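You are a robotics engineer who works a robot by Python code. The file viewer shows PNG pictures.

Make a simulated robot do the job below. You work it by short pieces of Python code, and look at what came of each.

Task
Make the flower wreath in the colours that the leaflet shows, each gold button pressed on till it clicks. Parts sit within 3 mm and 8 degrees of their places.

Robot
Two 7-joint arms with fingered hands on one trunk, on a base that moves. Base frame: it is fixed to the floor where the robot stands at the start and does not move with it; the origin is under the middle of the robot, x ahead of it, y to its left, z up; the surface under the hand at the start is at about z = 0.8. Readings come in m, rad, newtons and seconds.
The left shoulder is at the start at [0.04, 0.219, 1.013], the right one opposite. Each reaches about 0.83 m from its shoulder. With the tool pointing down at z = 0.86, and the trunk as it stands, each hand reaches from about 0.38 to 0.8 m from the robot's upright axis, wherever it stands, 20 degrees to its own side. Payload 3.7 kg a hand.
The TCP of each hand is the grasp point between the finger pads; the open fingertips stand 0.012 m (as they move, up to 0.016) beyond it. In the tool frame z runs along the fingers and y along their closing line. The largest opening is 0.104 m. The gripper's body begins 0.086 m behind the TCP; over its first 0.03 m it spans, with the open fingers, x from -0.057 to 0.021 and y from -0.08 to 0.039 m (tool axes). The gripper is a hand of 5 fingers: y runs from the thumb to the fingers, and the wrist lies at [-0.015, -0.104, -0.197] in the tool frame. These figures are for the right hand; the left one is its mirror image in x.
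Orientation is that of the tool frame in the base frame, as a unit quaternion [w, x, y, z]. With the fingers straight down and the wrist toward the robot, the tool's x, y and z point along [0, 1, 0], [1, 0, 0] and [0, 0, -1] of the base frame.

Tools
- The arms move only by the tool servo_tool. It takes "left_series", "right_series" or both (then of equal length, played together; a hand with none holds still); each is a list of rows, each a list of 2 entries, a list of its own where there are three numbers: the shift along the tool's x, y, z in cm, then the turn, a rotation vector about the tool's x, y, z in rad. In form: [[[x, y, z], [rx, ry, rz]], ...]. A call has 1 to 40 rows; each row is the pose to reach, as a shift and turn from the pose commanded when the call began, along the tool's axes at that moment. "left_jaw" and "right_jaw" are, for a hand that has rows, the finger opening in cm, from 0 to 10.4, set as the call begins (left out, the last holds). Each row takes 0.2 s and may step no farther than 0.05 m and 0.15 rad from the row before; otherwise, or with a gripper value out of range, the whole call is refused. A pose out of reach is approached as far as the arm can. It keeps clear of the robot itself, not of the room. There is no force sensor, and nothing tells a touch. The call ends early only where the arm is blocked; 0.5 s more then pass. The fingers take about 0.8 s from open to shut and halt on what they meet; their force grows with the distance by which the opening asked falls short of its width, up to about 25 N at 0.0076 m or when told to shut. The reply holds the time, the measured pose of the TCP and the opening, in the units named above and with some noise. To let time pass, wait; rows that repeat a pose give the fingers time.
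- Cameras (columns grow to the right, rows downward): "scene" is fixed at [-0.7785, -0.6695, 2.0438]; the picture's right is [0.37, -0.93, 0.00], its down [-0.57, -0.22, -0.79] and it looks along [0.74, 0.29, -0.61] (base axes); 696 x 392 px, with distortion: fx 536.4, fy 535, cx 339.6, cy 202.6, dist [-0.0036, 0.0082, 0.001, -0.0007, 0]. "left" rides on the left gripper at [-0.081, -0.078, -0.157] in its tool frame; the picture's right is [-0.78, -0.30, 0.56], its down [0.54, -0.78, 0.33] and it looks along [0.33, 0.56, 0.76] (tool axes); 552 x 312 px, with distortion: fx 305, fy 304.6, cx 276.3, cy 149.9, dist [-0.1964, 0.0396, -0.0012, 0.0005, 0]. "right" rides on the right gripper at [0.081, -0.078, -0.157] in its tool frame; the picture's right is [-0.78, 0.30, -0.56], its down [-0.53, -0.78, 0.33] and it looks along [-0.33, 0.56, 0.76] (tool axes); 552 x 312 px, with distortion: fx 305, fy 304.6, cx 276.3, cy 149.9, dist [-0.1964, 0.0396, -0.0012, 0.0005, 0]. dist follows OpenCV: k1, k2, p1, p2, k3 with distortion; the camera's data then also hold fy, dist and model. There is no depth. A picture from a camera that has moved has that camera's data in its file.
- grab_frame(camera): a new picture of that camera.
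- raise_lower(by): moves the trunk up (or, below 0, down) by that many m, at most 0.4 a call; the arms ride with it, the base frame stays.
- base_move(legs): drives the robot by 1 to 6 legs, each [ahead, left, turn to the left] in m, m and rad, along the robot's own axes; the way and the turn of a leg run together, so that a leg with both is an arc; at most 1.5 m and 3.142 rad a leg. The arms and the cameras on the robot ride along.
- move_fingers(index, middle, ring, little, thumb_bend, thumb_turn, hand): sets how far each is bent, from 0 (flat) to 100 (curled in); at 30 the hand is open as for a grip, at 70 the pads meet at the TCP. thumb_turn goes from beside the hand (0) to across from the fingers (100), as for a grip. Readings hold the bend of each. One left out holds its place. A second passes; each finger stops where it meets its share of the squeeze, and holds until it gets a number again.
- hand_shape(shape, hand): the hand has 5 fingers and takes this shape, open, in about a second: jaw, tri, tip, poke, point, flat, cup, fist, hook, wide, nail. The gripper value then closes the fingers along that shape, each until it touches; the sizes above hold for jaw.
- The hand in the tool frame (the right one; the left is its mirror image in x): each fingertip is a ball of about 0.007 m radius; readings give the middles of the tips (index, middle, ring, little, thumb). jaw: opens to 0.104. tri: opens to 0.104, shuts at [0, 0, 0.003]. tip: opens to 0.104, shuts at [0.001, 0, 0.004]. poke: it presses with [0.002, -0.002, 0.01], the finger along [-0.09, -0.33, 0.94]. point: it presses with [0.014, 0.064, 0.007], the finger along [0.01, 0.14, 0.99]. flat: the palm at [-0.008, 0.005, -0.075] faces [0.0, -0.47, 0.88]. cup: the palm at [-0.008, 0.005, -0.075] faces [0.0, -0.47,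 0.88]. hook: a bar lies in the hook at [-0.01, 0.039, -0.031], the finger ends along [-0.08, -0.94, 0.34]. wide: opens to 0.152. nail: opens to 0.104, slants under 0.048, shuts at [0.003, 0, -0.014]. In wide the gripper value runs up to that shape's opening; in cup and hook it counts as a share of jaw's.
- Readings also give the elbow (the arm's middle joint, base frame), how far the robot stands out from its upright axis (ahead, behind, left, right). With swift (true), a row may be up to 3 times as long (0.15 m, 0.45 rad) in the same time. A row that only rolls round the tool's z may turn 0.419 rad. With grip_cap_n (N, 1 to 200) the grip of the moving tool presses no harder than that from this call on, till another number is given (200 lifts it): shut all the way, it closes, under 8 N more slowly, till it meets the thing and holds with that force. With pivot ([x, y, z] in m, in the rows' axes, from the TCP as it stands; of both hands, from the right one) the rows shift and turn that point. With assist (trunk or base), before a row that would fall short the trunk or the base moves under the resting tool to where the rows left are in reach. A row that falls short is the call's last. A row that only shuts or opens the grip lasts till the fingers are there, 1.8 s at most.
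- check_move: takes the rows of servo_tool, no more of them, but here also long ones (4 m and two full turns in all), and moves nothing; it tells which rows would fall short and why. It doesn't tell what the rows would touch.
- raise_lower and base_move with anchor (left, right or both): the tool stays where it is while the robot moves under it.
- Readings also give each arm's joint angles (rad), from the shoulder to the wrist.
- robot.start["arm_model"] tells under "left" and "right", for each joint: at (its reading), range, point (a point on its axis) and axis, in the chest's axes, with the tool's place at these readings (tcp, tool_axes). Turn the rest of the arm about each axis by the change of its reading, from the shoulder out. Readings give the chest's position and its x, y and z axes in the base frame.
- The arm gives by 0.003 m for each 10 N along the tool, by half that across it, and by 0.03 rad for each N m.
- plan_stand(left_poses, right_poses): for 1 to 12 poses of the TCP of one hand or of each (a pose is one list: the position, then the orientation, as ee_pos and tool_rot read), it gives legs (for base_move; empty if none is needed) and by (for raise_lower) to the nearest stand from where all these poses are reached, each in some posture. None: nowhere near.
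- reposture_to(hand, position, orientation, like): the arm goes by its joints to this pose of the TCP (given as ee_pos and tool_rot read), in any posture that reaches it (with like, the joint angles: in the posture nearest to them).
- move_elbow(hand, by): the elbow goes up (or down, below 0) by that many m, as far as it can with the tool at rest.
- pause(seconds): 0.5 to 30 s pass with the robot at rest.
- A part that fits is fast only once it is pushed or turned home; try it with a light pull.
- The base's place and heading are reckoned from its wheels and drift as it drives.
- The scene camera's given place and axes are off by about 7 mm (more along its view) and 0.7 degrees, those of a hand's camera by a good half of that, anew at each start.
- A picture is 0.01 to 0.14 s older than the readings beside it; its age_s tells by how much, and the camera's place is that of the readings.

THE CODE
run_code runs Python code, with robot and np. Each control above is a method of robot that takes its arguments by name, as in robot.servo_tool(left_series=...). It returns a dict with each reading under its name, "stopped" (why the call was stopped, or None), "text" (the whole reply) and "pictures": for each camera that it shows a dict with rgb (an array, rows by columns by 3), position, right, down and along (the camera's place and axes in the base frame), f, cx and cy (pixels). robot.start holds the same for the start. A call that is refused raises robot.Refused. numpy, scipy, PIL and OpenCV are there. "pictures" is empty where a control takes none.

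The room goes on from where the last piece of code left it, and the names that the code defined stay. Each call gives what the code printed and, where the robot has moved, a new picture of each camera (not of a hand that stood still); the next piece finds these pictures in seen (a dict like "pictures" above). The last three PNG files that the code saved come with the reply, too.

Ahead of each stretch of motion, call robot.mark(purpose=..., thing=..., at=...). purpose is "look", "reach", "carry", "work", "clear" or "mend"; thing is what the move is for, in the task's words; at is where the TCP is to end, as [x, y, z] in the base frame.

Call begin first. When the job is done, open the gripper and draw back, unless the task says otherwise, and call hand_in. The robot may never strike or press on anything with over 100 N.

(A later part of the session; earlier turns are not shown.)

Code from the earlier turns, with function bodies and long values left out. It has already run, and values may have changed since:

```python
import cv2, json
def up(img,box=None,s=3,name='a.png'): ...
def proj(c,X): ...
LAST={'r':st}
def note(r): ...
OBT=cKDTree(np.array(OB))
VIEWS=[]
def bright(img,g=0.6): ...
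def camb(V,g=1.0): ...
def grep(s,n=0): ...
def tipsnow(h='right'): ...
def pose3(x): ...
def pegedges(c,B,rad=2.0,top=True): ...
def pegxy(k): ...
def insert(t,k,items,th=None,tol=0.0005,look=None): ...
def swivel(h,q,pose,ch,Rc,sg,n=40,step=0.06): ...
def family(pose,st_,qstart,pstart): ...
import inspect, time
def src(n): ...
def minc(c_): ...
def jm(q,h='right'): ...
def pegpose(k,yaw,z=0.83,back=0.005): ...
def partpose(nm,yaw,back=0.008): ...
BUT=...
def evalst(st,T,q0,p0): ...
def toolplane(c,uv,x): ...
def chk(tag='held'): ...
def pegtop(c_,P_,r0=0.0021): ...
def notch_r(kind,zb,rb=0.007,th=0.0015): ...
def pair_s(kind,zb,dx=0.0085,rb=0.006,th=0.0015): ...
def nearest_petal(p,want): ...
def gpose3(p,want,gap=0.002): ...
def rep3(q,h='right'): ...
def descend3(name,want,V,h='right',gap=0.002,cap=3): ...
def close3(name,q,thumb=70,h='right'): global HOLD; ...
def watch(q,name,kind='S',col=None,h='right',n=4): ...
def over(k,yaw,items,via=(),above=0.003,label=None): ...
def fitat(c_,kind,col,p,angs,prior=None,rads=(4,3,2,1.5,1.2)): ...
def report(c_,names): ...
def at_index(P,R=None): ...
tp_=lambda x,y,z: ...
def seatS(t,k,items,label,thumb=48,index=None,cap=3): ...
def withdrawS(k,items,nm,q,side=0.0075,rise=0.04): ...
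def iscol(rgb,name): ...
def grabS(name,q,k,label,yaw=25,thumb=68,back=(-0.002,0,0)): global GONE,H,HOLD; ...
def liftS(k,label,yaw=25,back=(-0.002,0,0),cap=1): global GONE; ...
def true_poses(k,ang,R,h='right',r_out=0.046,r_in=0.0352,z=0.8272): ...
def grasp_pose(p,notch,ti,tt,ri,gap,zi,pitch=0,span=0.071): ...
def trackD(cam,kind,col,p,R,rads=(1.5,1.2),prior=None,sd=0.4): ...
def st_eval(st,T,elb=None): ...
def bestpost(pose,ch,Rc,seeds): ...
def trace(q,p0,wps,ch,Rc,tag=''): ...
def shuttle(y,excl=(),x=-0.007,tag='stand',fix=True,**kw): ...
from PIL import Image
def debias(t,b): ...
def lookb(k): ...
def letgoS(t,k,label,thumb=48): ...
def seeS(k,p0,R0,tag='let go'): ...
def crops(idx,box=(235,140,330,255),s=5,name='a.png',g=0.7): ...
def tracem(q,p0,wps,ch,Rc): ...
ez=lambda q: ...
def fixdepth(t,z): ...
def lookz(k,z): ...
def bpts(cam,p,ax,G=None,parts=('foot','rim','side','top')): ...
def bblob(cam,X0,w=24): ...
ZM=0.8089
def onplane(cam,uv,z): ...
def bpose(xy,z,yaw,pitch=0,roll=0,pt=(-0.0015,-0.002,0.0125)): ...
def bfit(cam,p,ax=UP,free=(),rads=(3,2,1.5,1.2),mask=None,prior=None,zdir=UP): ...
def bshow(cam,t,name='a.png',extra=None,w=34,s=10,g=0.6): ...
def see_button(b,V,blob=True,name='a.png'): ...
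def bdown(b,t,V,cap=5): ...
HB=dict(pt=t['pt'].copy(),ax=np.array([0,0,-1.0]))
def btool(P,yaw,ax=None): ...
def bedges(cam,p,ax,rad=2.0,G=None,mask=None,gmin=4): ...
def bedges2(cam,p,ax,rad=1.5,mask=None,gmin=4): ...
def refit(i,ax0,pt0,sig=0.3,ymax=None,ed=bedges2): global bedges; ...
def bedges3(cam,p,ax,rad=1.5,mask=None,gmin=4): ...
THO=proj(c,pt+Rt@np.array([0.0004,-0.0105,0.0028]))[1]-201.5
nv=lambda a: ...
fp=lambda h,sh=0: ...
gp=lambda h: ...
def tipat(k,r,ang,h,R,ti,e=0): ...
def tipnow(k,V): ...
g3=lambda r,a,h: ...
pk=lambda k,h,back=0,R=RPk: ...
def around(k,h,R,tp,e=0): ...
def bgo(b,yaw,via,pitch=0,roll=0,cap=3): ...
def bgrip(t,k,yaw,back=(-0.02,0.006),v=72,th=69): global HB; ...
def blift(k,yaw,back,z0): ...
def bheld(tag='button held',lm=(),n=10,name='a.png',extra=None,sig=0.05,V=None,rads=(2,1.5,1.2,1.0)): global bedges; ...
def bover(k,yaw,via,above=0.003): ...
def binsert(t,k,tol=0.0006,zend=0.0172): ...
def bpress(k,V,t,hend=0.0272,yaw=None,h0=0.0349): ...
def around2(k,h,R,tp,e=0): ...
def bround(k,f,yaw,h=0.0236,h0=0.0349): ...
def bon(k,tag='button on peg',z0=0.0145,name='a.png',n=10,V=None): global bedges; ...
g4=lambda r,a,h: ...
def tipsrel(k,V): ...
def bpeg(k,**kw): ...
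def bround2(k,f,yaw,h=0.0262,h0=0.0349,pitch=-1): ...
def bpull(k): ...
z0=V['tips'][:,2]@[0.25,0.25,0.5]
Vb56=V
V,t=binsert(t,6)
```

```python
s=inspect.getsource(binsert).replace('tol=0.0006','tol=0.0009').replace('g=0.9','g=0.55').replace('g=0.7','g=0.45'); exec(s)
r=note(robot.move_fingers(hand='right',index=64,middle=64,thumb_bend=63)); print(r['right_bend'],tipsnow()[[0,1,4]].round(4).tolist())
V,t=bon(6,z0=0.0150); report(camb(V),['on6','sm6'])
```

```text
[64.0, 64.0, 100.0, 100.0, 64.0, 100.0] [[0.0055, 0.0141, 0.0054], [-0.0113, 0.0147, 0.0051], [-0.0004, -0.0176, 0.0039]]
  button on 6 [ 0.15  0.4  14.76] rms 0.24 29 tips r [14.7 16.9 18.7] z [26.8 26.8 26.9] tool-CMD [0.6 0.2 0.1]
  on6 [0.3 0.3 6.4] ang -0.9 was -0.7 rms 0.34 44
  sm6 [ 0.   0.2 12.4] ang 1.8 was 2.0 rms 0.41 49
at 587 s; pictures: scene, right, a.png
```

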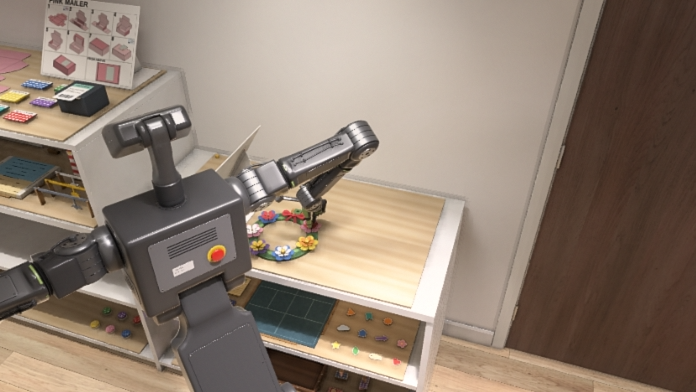

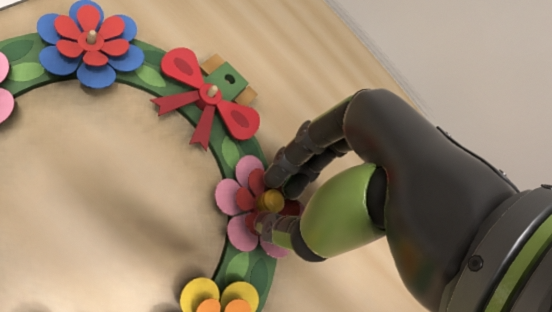

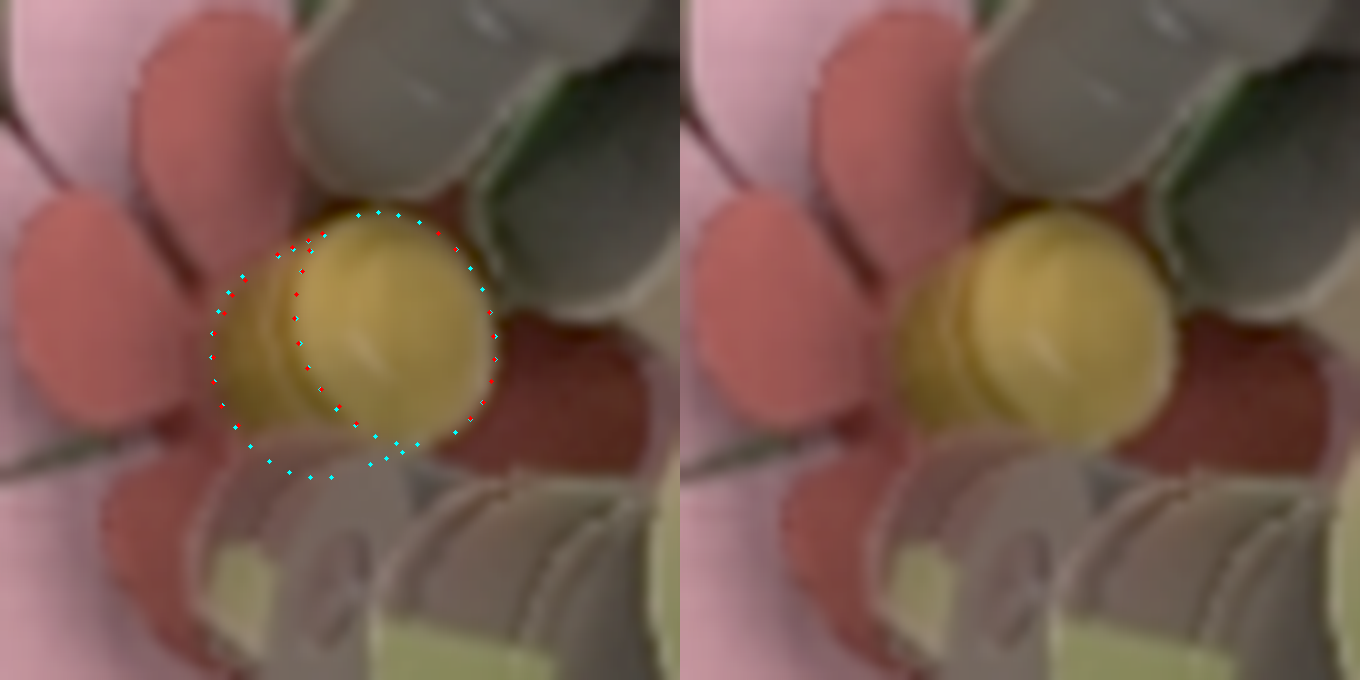

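```python
V,t,fpr=bpress(6,V,t); report(camb(V),['on6','sm6'])
```

```text
[66.0, 64.0, 100.0, 100.0, 64.0, 100.0] [0.0076, 0.0136, 0.0034] None
  button on 6 [ 0.13  0.35 13.6 ] rms 0.26 35 tips r [ 1.2 17.5 30.7] z [33.5 32.5 32.4] tool-CMD [ 1.7 -0.1  4.3]
  on6 [0.2 0.4 6.4] ang -0.8 was -0.7 rms 0.32 43
  sm6 [ 0.3  0.2 12.4] ang 2.0 was 2.0 rms 0.34 69
at 589 s; pictures: scene, right, a.png
```

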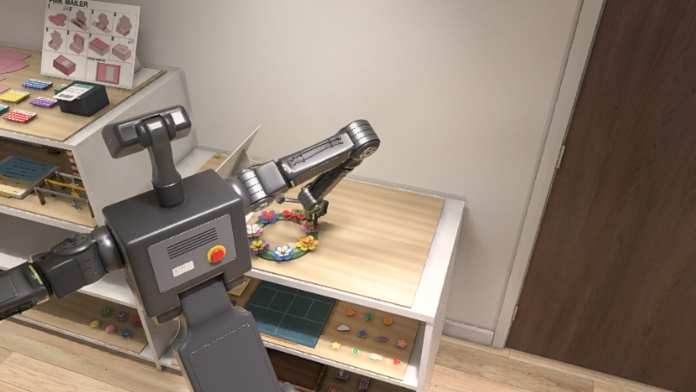

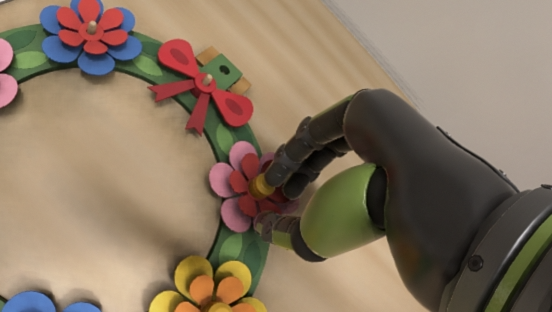

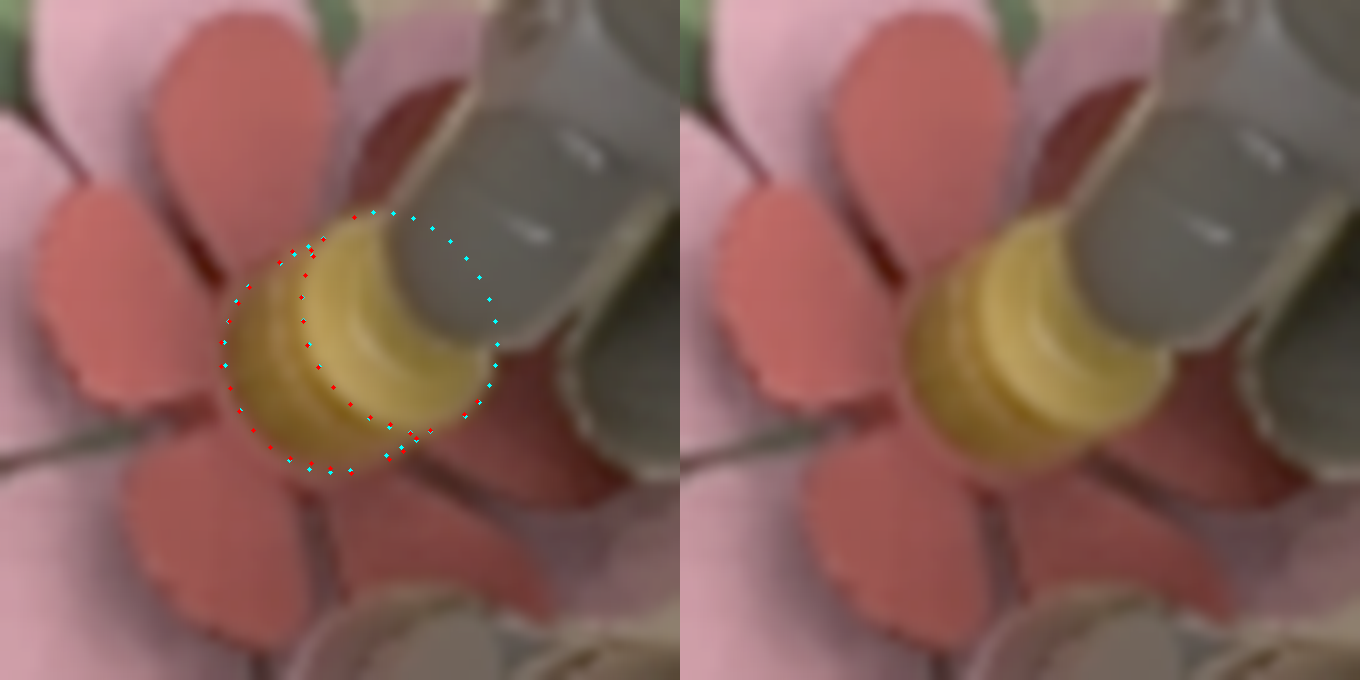

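```python
V,t=bround2(6,fpr,15); report(camb(V),['on6','sm6'])
```

```text
button on 6 [ 0.12  0.29 13.63] rms 0.25 35 tips r [ 0.8 16.9 32.5] z [40.1 40.1 39.2] tool-CMD [-0.2 -0.3  0.2]
  radii 16.8 18.0 [64.0, 64.0, 100.0, 100.0, 64.0, 100.0] [[0.0064, 0.0144, 0.0045], [-0.0113, 0.0147, 0.0041], [-0.0004, -0.0176, 0.0039]]
  button on 6 [ 0.1   0.26 13.56] rms 0.24 28 tips r [16.8 17.1 16.5] z [26.5 26.5 26.5] tool-CMD [0.7 0.3 0.1]
  on6 [-0.   0.3  6.5] ang -0.9 was -0.7 rms 0.31 45
  sm6 [-0.   0.1 12.4] ang 1.9 was 2.0 rms 0.61 47
at 591 s; pictures: scene, right, b.png, a.png
```

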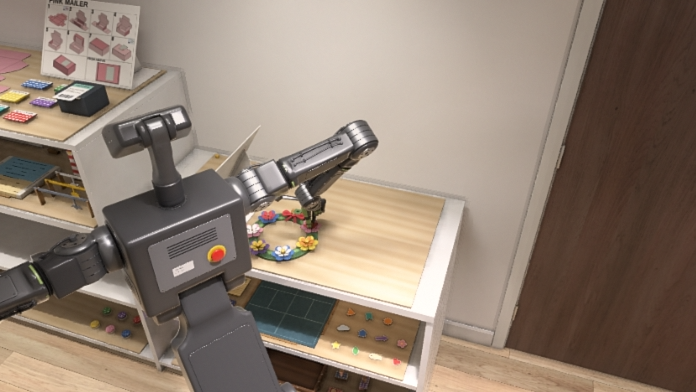

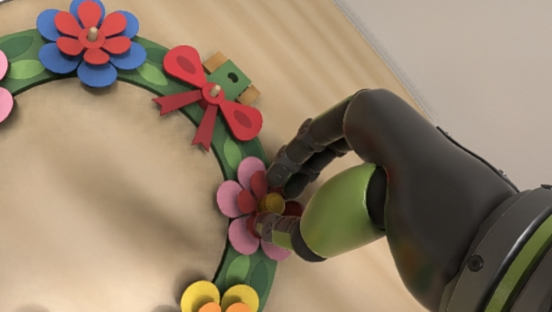

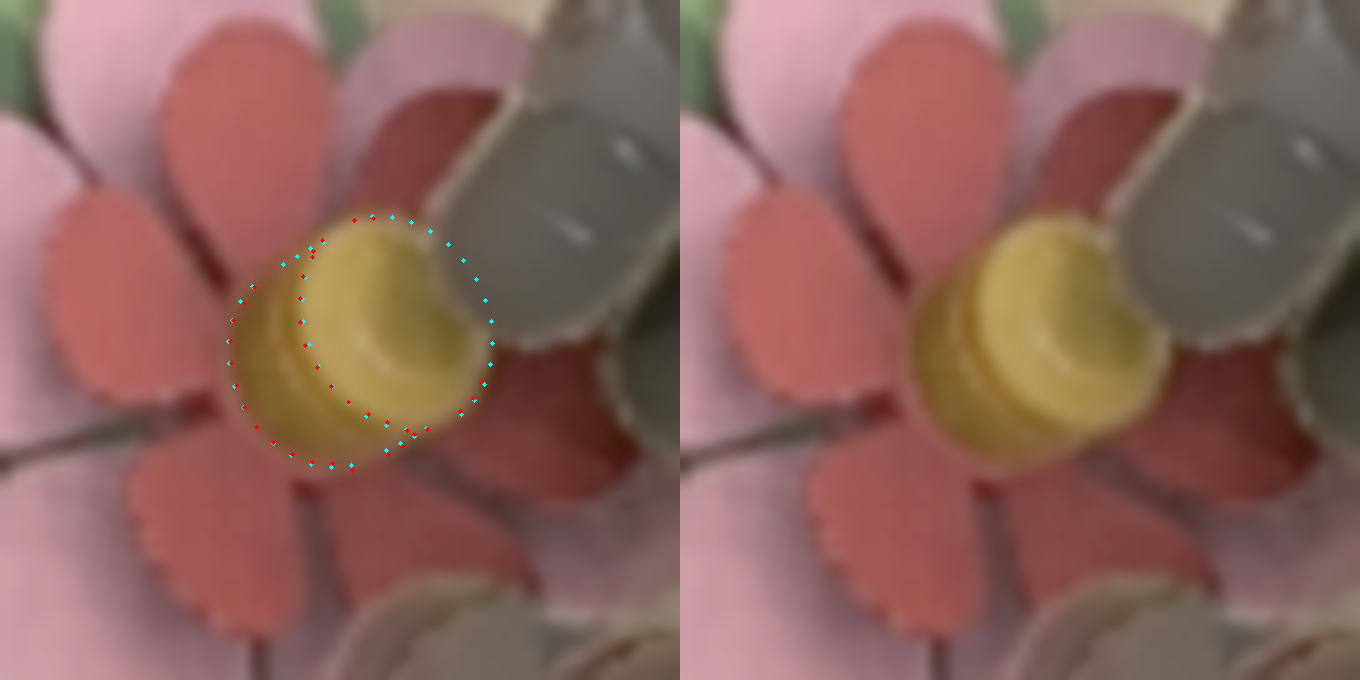

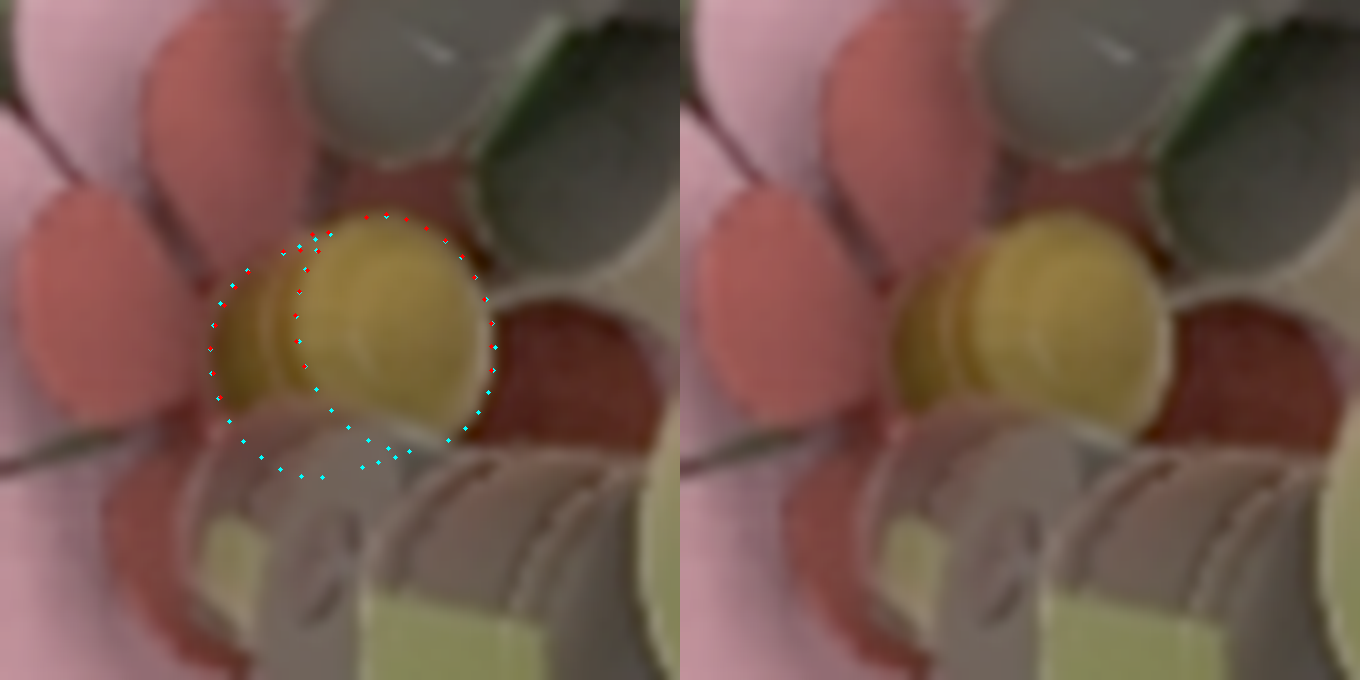

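```python
V,t=bpull(6); report(camb(V),['on6','sm6'])
```

```text
button on 6 [ 0.07  0.24 13.8 ] rms 0.31 12 tips r [12.8 13.7 13.7] z [26.7 25.7 25.7] tool-CMD [-0.5  0.3  0.3]
not seen
not measured under the fingers
  button on 6 [ 0.13  0.32 13.69] rms 0.28 45 tips r [16.  16.7 26.5] z [28.5 28.5 28.5] tool-CMD [ 0.2 -0.3 -0.3]
  on6 [0.1 0.3 6.3] ang -1.1 was -0.7 rms 0.33 37
  sm6 [ 0.3  0.2 12.4] ang 2.6 was 2.0 rms 0.36 57
at 594 s; pictures: scene, right, a.png, b.png
```

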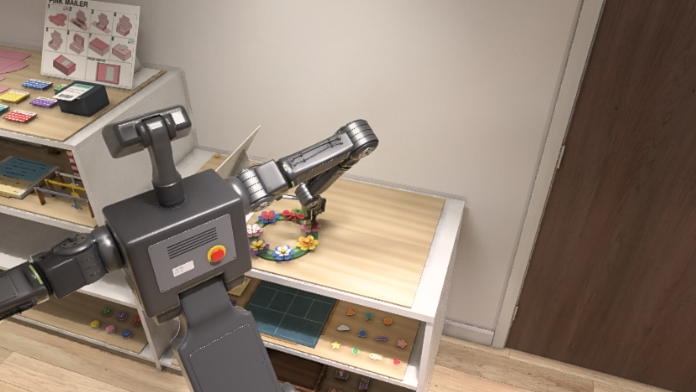

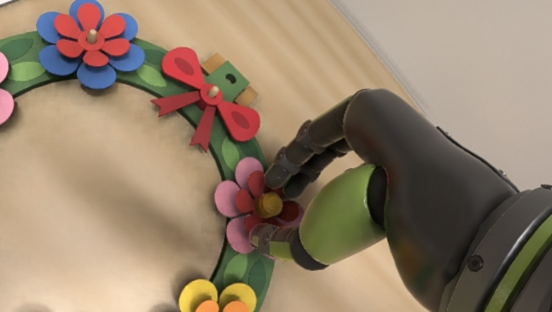

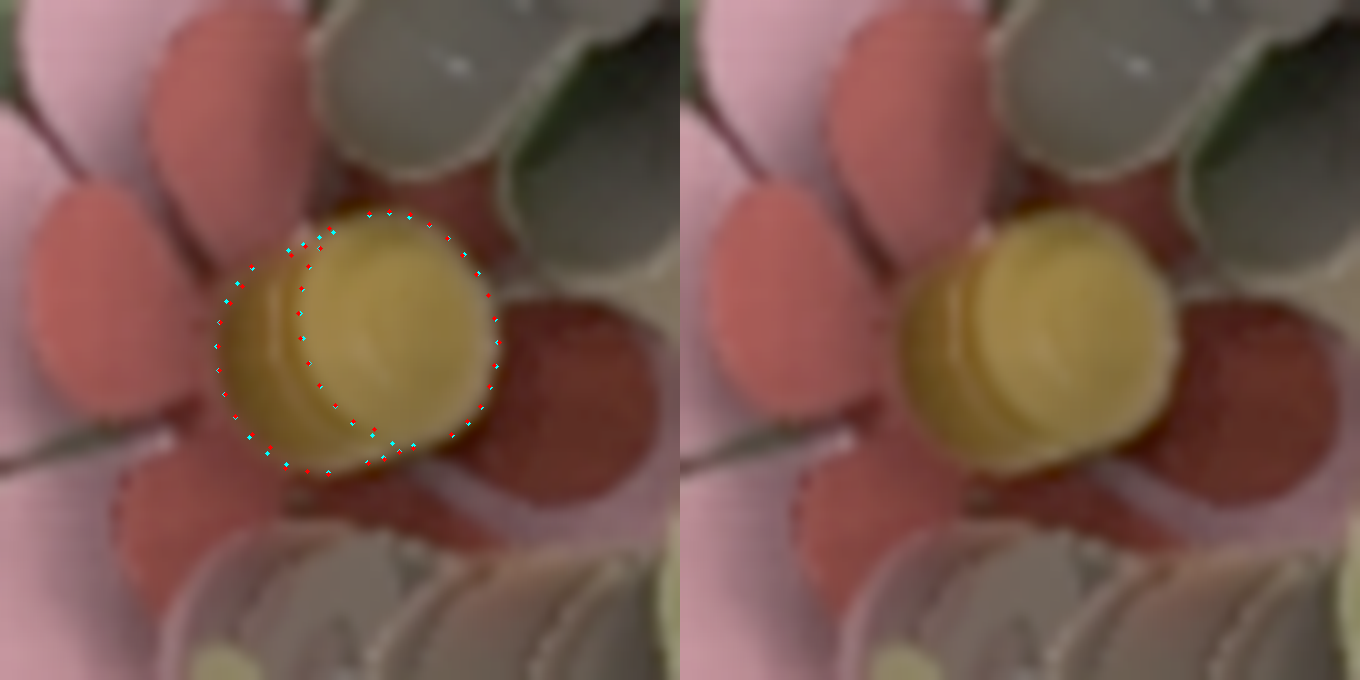

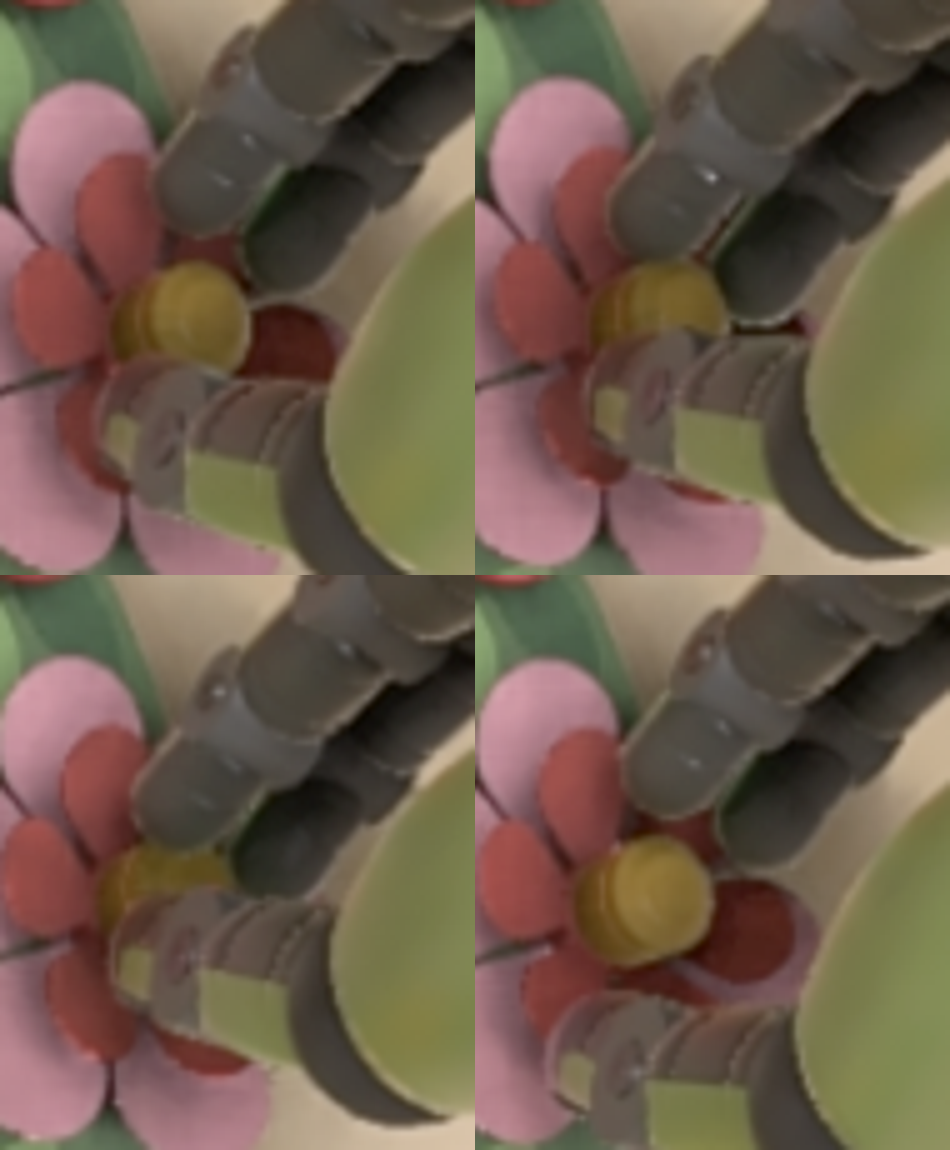

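```python
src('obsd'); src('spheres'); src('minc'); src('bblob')
c=camb(Vb56)
for nm,uv in (('b5',(154,22)),('b6',(29,9))):
    p=onplane(c,np.array(uv,float),ZM+0.0068); t=bfit(c,np.r_[p[:2],ZM]); print(nm,p.round(4),None if t is None else (t['p'].round(4),t['rms'].round(2),t['ok'].sum()))
print('base corner',onplane(c,np.array([99.,144.]),ZM+0.002).round(4),onplane(c,np.array([0.,33.]),ZM+0.002).round(4))
for uv in ((160,2),(200,47),(260,107)): print('mat edge',onplane(c,np.array(uv,float),ZM).round(4))
up(bright(Vb56['rgb'],0.8),(0,0,330,200),4,'a.png')
```

```text
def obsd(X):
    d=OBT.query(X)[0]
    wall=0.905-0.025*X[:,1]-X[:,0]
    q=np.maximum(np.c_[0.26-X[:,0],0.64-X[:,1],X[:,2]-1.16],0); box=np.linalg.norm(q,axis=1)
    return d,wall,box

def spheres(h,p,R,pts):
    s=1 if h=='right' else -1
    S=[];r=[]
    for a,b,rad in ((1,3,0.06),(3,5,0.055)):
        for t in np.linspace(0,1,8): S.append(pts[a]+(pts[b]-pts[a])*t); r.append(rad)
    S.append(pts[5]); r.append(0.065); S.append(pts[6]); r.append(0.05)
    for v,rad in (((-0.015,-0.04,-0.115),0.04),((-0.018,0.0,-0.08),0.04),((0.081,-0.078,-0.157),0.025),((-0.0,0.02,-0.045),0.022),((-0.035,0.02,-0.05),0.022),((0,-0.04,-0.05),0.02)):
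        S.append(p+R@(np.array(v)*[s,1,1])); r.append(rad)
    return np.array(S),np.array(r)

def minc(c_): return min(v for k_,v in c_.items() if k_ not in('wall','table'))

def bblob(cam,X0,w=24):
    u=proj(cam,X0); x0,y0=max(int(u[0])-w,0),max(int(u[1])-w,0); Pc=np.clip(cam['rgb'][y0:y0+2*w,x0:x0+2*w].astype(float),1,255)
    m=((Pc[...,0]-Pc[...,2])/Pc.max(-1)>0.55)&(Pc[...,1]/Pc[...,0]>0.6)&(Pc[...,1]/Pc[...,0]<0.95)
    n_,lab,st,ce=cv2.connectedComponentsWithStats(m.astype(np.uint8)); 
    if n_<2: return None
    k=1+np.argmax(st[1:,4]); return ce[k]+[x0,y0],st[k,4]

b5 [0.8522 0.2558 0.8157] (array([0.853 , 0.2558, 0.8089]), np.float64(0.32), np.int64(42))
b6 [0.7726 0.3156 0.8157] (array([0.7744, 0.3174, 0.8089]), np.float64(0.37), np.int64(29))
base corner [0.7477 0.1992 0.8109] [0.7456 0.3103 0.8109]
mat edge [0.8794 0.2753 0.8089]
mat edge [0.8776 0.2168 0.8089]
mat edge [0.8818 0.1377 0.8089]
at 594 s; pictures: a.png
```

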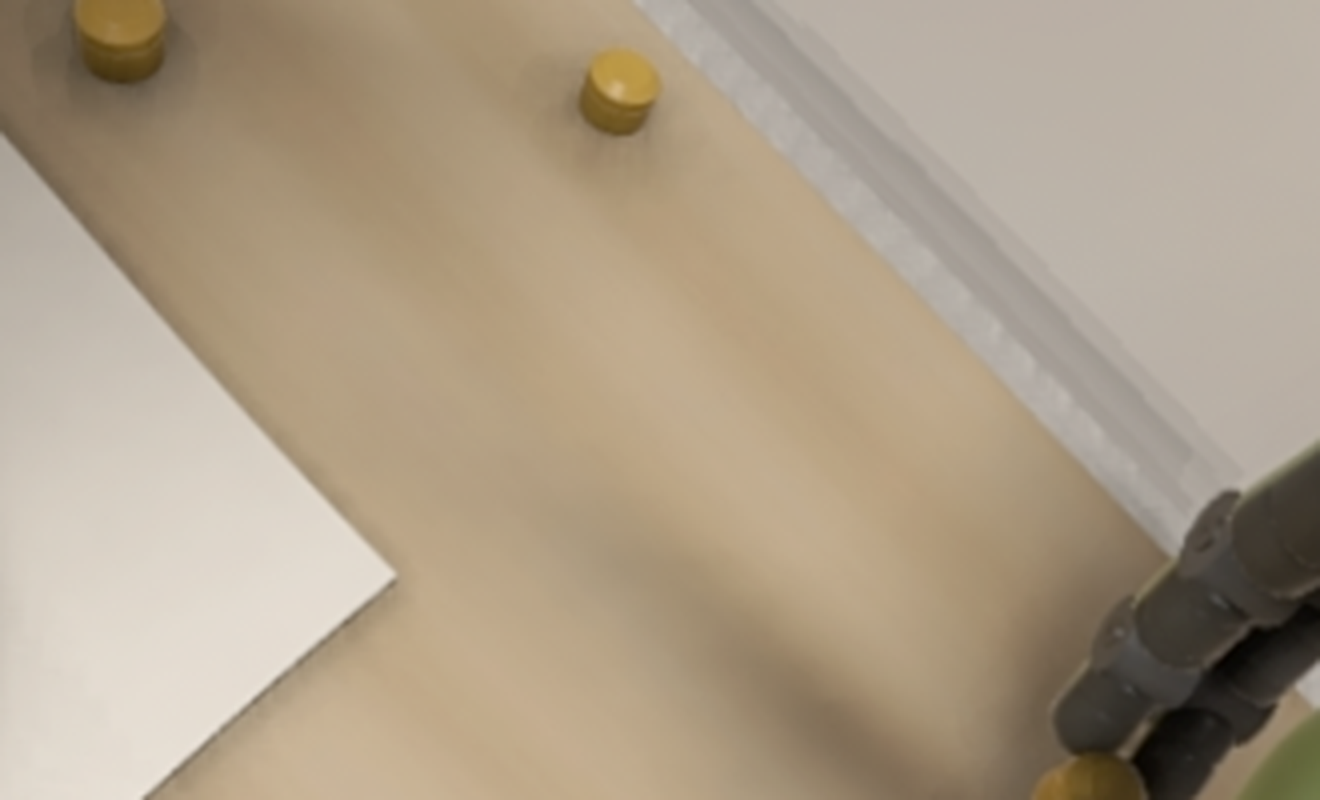

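```python
BUT['b5']=(0.853,0.2562); BUT['b6']=(0.7742,0.318)
D=OBT.data; print(len(D),D.min(0).round(3),D.max(0).round(3))
for z in (0.82,0.87,0.92,0.97,1.02,1.06):
    m=abs(D[:,2]-z)<0.006; X=D[m]; f=X[X[:,0]>0.7]; g=X[(abs(X[:,0]-0.665)<0.012)]
    print(z,'far edge',f[np.argmax(f[:,0])].round(3) if len(f) else None,'gusset ymin',g[:,1].min().round(3) if len(g) else None)
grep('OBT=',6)
print({k:v for k,v in LAST['r'].items() if 'out' in k or 'stand' in k or 'reach' in k}); print(list(LAST['r'].keys()))
```

```text
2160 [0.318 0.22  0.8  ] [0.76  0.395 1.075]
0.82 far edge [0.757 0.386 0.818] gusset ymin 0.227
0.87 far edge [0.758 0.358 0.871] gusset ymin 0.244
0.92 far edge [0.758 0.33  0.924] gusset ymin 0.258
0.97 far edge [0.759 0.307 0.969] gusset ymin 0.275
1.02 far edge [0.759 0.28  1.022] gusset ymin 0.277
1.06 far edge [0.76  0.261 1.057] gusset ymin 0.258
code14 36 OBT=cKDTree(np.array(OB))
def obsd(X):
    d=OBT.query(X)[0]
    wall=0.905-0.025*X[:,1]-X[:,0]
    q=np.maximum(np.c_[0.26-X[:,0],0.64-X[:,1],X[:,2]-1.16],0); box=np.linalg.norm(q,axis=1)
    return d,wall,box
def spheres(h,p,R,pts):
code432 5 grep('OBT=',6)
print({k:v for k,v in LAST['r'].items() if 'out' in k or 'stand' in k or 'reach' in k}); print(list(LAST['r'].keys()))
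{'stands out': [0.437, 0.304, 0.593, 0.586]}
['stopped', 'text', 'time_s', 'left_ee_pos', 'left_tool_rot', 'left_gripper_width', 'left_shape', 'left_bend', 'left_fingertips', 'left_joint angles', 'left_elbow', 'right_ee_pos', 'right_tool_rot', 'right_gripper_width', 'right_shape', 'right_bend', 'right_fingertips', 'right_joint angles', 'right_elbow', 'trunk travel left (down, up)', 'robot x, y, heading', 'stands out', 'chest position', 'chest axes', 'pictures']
at 594 s; pictures: none, as the robot has not moved
```

```python
E=np.array([np.array([0.757,0.395,0.8])*(1-s)+np.array([0.76,0.252,1.075])*s for s in np.linspace(0.04,1,25)])
cand=[]
for v in VIEWS:
    try: c=camb(v)
    except Exception as e: continue
    d=E-c['position']; u=proj(c,E); ok=((d@c['along'])/np.linalg.norm(d,axis=1)>0.62)&(u[:,0]>3)&(u[:,0]<549)&(u[:,1]>3)&(u[:,1]<309)
    if ok.sum()>=6: cand.append(v['id']); print(v['id'],v['h'],v['tag'],c['position'].round(2),ok.sum(),np.flatnonzero(ok)[[0,-1]],'d' in v)
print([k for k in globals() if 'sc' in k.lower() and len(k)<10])
```

```text
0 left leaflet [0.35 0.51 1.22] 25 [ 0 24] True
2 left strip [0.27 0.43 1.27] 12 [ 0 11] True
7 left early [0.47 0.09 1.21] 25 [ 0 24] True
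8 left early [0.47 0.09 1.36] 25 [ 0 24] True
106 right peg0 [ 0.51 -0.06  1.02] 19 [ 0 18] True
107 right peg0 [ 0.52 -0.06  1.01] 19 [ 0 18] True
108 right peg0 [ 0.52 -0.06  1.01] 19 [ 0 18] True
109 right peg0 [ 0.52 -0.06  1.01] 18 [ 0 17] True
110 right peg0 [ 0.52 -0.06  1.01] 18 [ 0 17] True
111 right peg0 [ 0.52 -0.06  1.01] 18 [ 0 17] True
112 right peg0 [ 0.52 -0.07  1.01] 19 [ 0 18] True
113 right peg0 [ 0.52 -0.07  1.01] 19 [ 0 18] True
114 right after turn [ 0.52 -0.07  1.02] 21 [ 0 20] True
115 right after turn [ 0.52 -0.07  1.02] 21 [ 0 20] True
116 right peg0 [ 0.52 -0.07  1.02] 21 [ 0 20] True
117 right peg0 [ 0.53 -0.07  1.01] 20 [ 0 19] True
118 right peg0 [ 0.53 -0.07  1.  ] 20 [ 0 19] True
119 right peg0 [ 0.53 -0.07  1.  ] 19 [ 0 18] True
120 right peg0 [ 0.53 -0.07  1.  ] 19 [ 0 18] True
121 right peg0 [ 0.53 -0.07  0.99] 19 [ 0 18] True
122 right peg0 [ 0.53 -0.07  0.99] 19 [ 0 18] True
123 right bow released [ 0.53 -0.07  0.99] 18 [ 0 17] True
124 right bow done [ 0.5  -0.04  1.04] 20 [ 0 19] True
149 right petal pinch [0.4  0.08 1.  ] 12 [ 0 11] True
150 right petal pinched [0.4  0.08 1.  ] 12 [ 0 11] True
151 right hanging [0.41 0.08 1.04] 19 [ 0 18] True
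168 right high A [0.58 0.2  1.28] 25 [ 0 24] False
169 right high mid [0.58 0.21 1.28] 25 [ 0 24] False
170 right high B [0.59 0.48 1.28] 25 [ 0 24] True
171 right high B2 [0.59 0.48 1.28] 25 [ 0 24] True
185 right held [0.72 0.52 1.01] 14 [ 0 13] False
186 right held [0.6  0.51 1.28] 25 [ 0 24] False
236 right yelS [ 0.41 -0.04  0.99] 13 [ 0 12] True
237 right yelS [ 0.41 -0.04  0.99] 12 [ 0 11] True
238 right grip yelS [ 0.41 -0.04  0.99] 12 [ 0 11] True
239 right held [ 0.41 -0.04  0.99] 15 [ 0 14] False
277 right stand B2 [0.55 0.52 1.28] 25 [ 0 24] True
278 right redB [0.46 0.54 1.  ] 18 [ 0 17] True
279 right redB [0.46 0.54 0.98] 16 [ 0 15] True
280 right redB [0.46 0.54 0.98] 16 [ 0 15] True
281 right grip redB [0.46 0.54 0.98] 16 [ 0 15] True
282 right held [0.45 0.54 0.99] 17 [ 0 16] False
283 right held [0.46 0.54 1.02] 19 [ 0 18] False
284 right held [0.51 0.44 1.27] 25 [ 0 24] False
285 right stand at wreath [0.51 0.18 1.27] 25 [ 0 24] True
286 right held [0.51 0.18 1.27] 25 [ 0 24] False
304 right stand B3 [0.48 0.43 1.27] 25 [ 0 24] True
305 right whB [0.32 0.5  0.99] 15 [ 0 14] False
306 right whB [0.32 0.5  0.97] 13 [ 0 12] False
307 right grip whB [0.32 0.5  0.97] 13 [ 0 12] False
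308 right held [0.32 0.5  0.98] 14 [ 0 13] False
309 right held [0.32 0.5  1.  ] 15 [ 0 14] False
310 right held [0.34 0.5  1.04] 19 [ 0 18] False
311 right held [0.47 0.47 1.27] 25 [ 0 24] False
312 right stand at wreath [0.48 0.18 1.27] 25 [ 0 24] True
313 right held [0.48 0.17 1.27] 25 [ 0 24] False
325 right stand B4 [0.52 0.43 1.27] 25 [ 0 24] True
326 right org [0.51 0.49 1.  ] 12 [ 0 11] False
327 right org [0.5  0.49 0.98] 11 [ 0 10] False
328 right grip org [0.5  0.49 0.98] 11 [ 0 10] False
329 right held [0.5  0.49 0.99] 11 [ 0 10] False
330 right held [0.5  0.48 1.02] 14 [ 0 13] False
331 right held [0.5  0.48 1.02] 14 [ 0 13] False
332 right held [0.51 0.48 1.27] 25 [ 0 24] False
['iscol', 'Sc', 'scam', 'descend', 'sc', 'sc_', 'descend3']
at 594 s; pictures: none, as the robot has not moved
```

```python
ims=[]
for i in (124,168,170,277,312,283):
    c=camb(VIEWS[i]); c['rgb']=np.uint8(np.clip(c['rgb'],0,255)); ex=proj(c,np.array([np.r_[BUT[b],ZM+0.007] for b in('b5','b6','b7')]+[[0.7477,0.1992,0.811]]))
    a=np.array(Image.fromarray(c['rgb']).resize((828,468),Image.LANCZOS))
    for u in proj(c,E): cv2.circle(a,(int((u[0]+.5)*1.5),int((u[1]+.5)*1.5)),2,(0,255,255),-1)
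    for u in ex:
        if abs(u).max()<2000: cv2.circle(a,(int((u[0]+.5)*1.5),int((u[1]+.5)*1.5)),2,(255,0,0),-1)
    ims.append(a)
Image.fromarray(np.vstack([np.hstack(ims[j:j+2]) for j in (0,2,4)])).save('a.png')
```

```text
at 594 s; pictures: a.png
```

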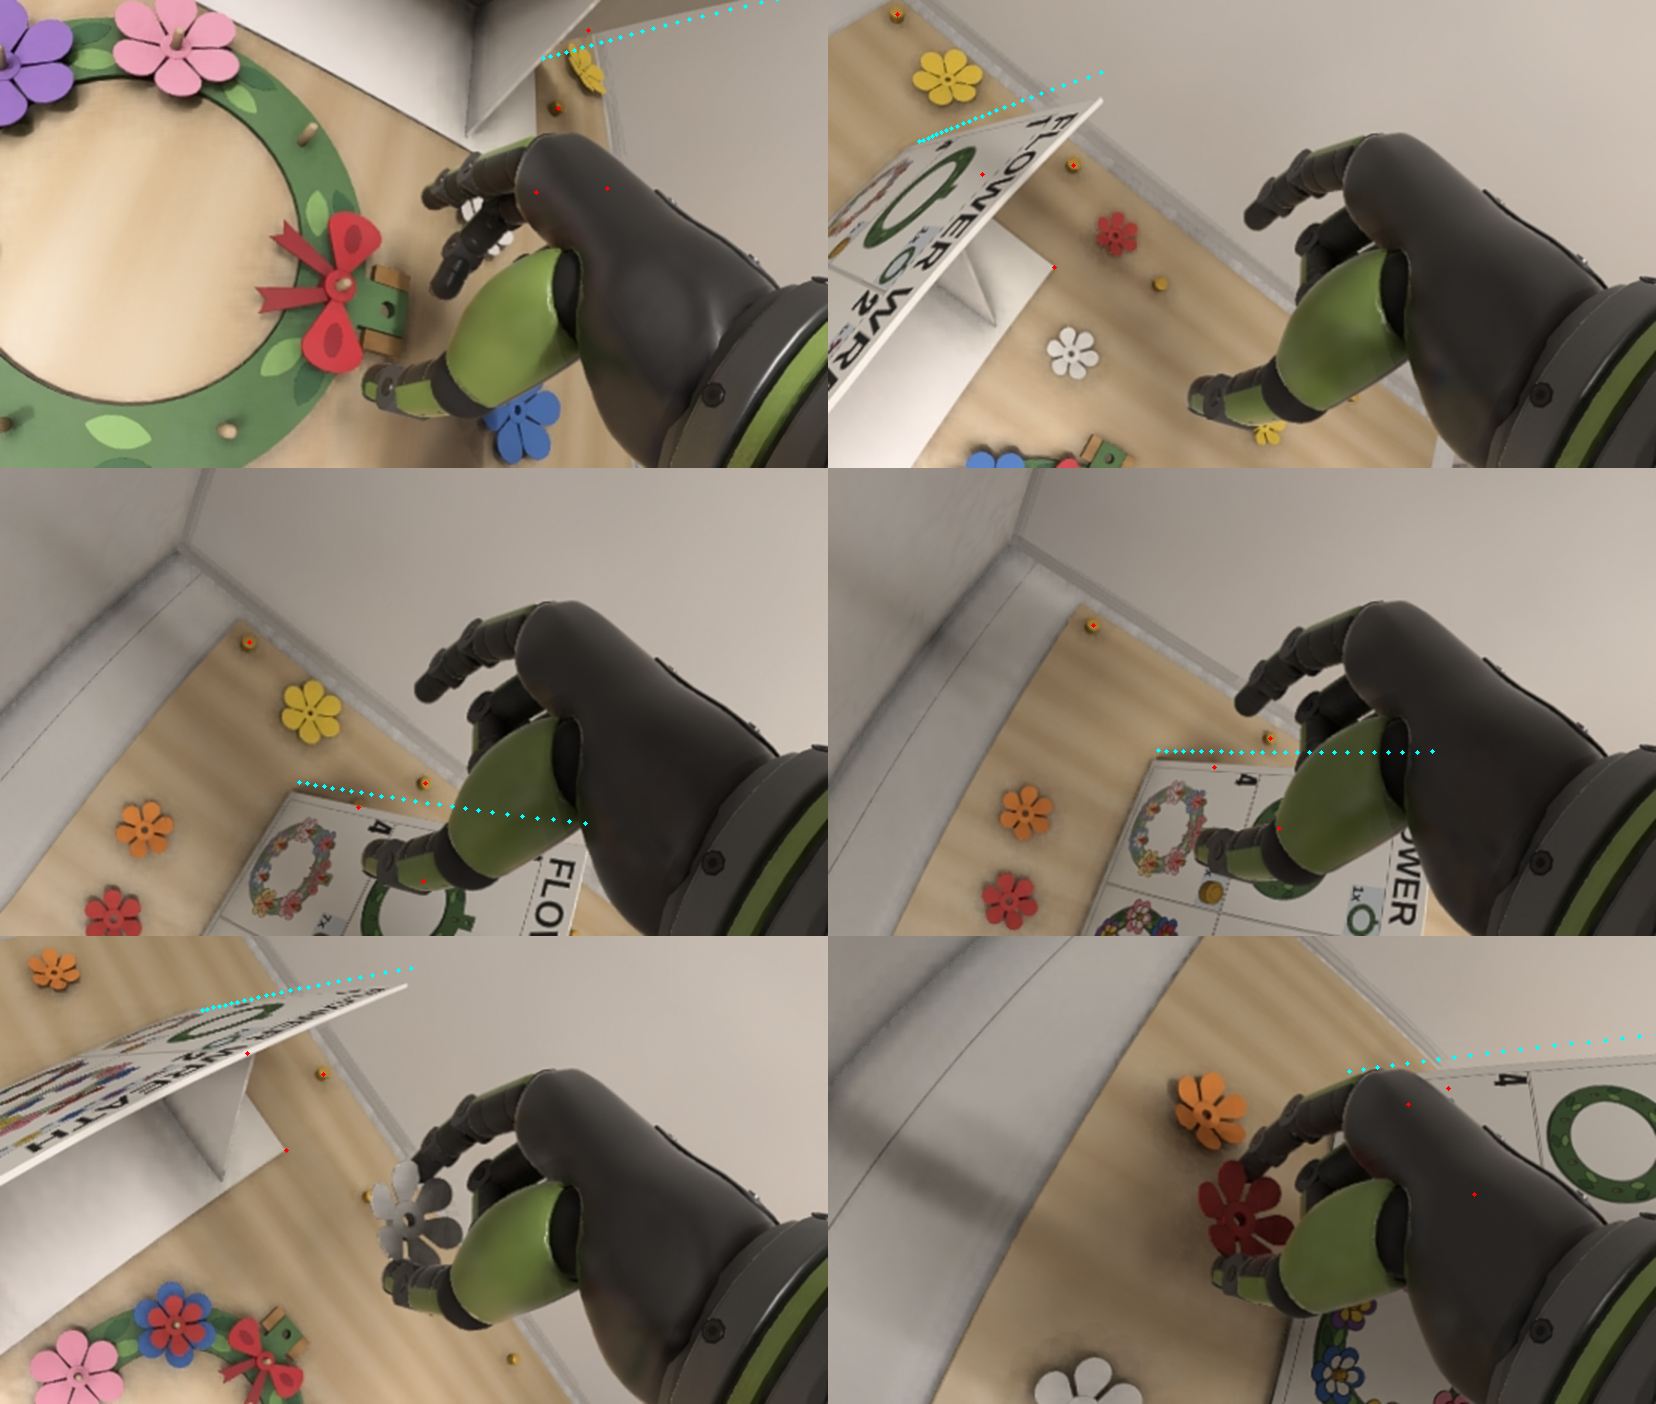

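```python
def ray_(c,uv):
    p=onplane(c,np.array(uv,float),0.0); d=p-c['position']; d/=np.linalg.norm(d); return c['position'],(d if d@c['along']>0 else -d)
def tri_(obs):
    A=np.zeros((3,3)); b=np.zeros(3); L=[]
    for i,uv in obs:
        o,d=ray_(camb(VIEWS[i]),uv); Pm=np.eye(3)-np.outer(d,d); A+=Pm; b+=Pm@o; L.append((o,Pm))
    x=np.linalg.solve(A,b); return x.round(4),[round(float(np.linalg.norm(Pm@(x-o)))*1000,1) for o,Pm in L]
print('top',tri_([(168,(182.2,65.5)),(312,(270.8,32.2)),(170,(391.5,250.8))]))
print('bottom',[onplane(camb(VIEWS[i]),np.array(uv),0.813).round(4) for i,uv in((170,(194.8,215.5)),(277,(215.5,194.2)))])
ib=[v['id'] for v in VIEWS if v['tag']=='stand b4'][0]; print(ib)
print('gusset foot',tri_([(168,(112.2,216.2)),(312,(148.2,161.5)),(124,(310.8,90.2))]))
for i,uv in ((312,(166.8,80.2)),(124,(398,0.8)),(168,(92,170))):
    o,d=ray_(camb(VIEWS[i]),uv); print(i,[(o+d*(x-o[0])/d[0]).round(3) for x in(0.66,0.665)])
ims=[]
for i,box in ((170,(90,10,290,200)),(168,(20,0,260,130))):
    ims.append(np.array(Image.fromarray(np.uint8(np.clip(bright(VIEWS[i]['rgb'],0.8),0,255))).crop(box).resize(((box[2]-box[0])*6,(box[3]-box[1])*6),Image.LANCZOS)))
Image.fromarray(ims[0]).save('a.png'); Image.fromarray(ims[1]).save('b.png')
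```

```text
top (array([0.7481, 0.2417, 1.0724]), [0.5, 0.7, 0.4])
bottom [array([0.7435, 0.39  , 0.813 ]), array([0.7425, 0.3922, 0.813 ])]
405
gusset foot (array([0.6643, 0.2091, 0.8138]), [1.4, 1.0, 1.6])
312 [array([0.66 , 0.261, 0.989]), array([0.665, 0.263, 0.982])]
124 [array([0.66 , 0.245, 0.95 ]), array([0.665, 0.254, 0.947])]
168 [array([0.66 , 0.249, 0.972]), array([0.665, 0.252, 0.952])]
at 594 s; pictures: a.png, b.png
```

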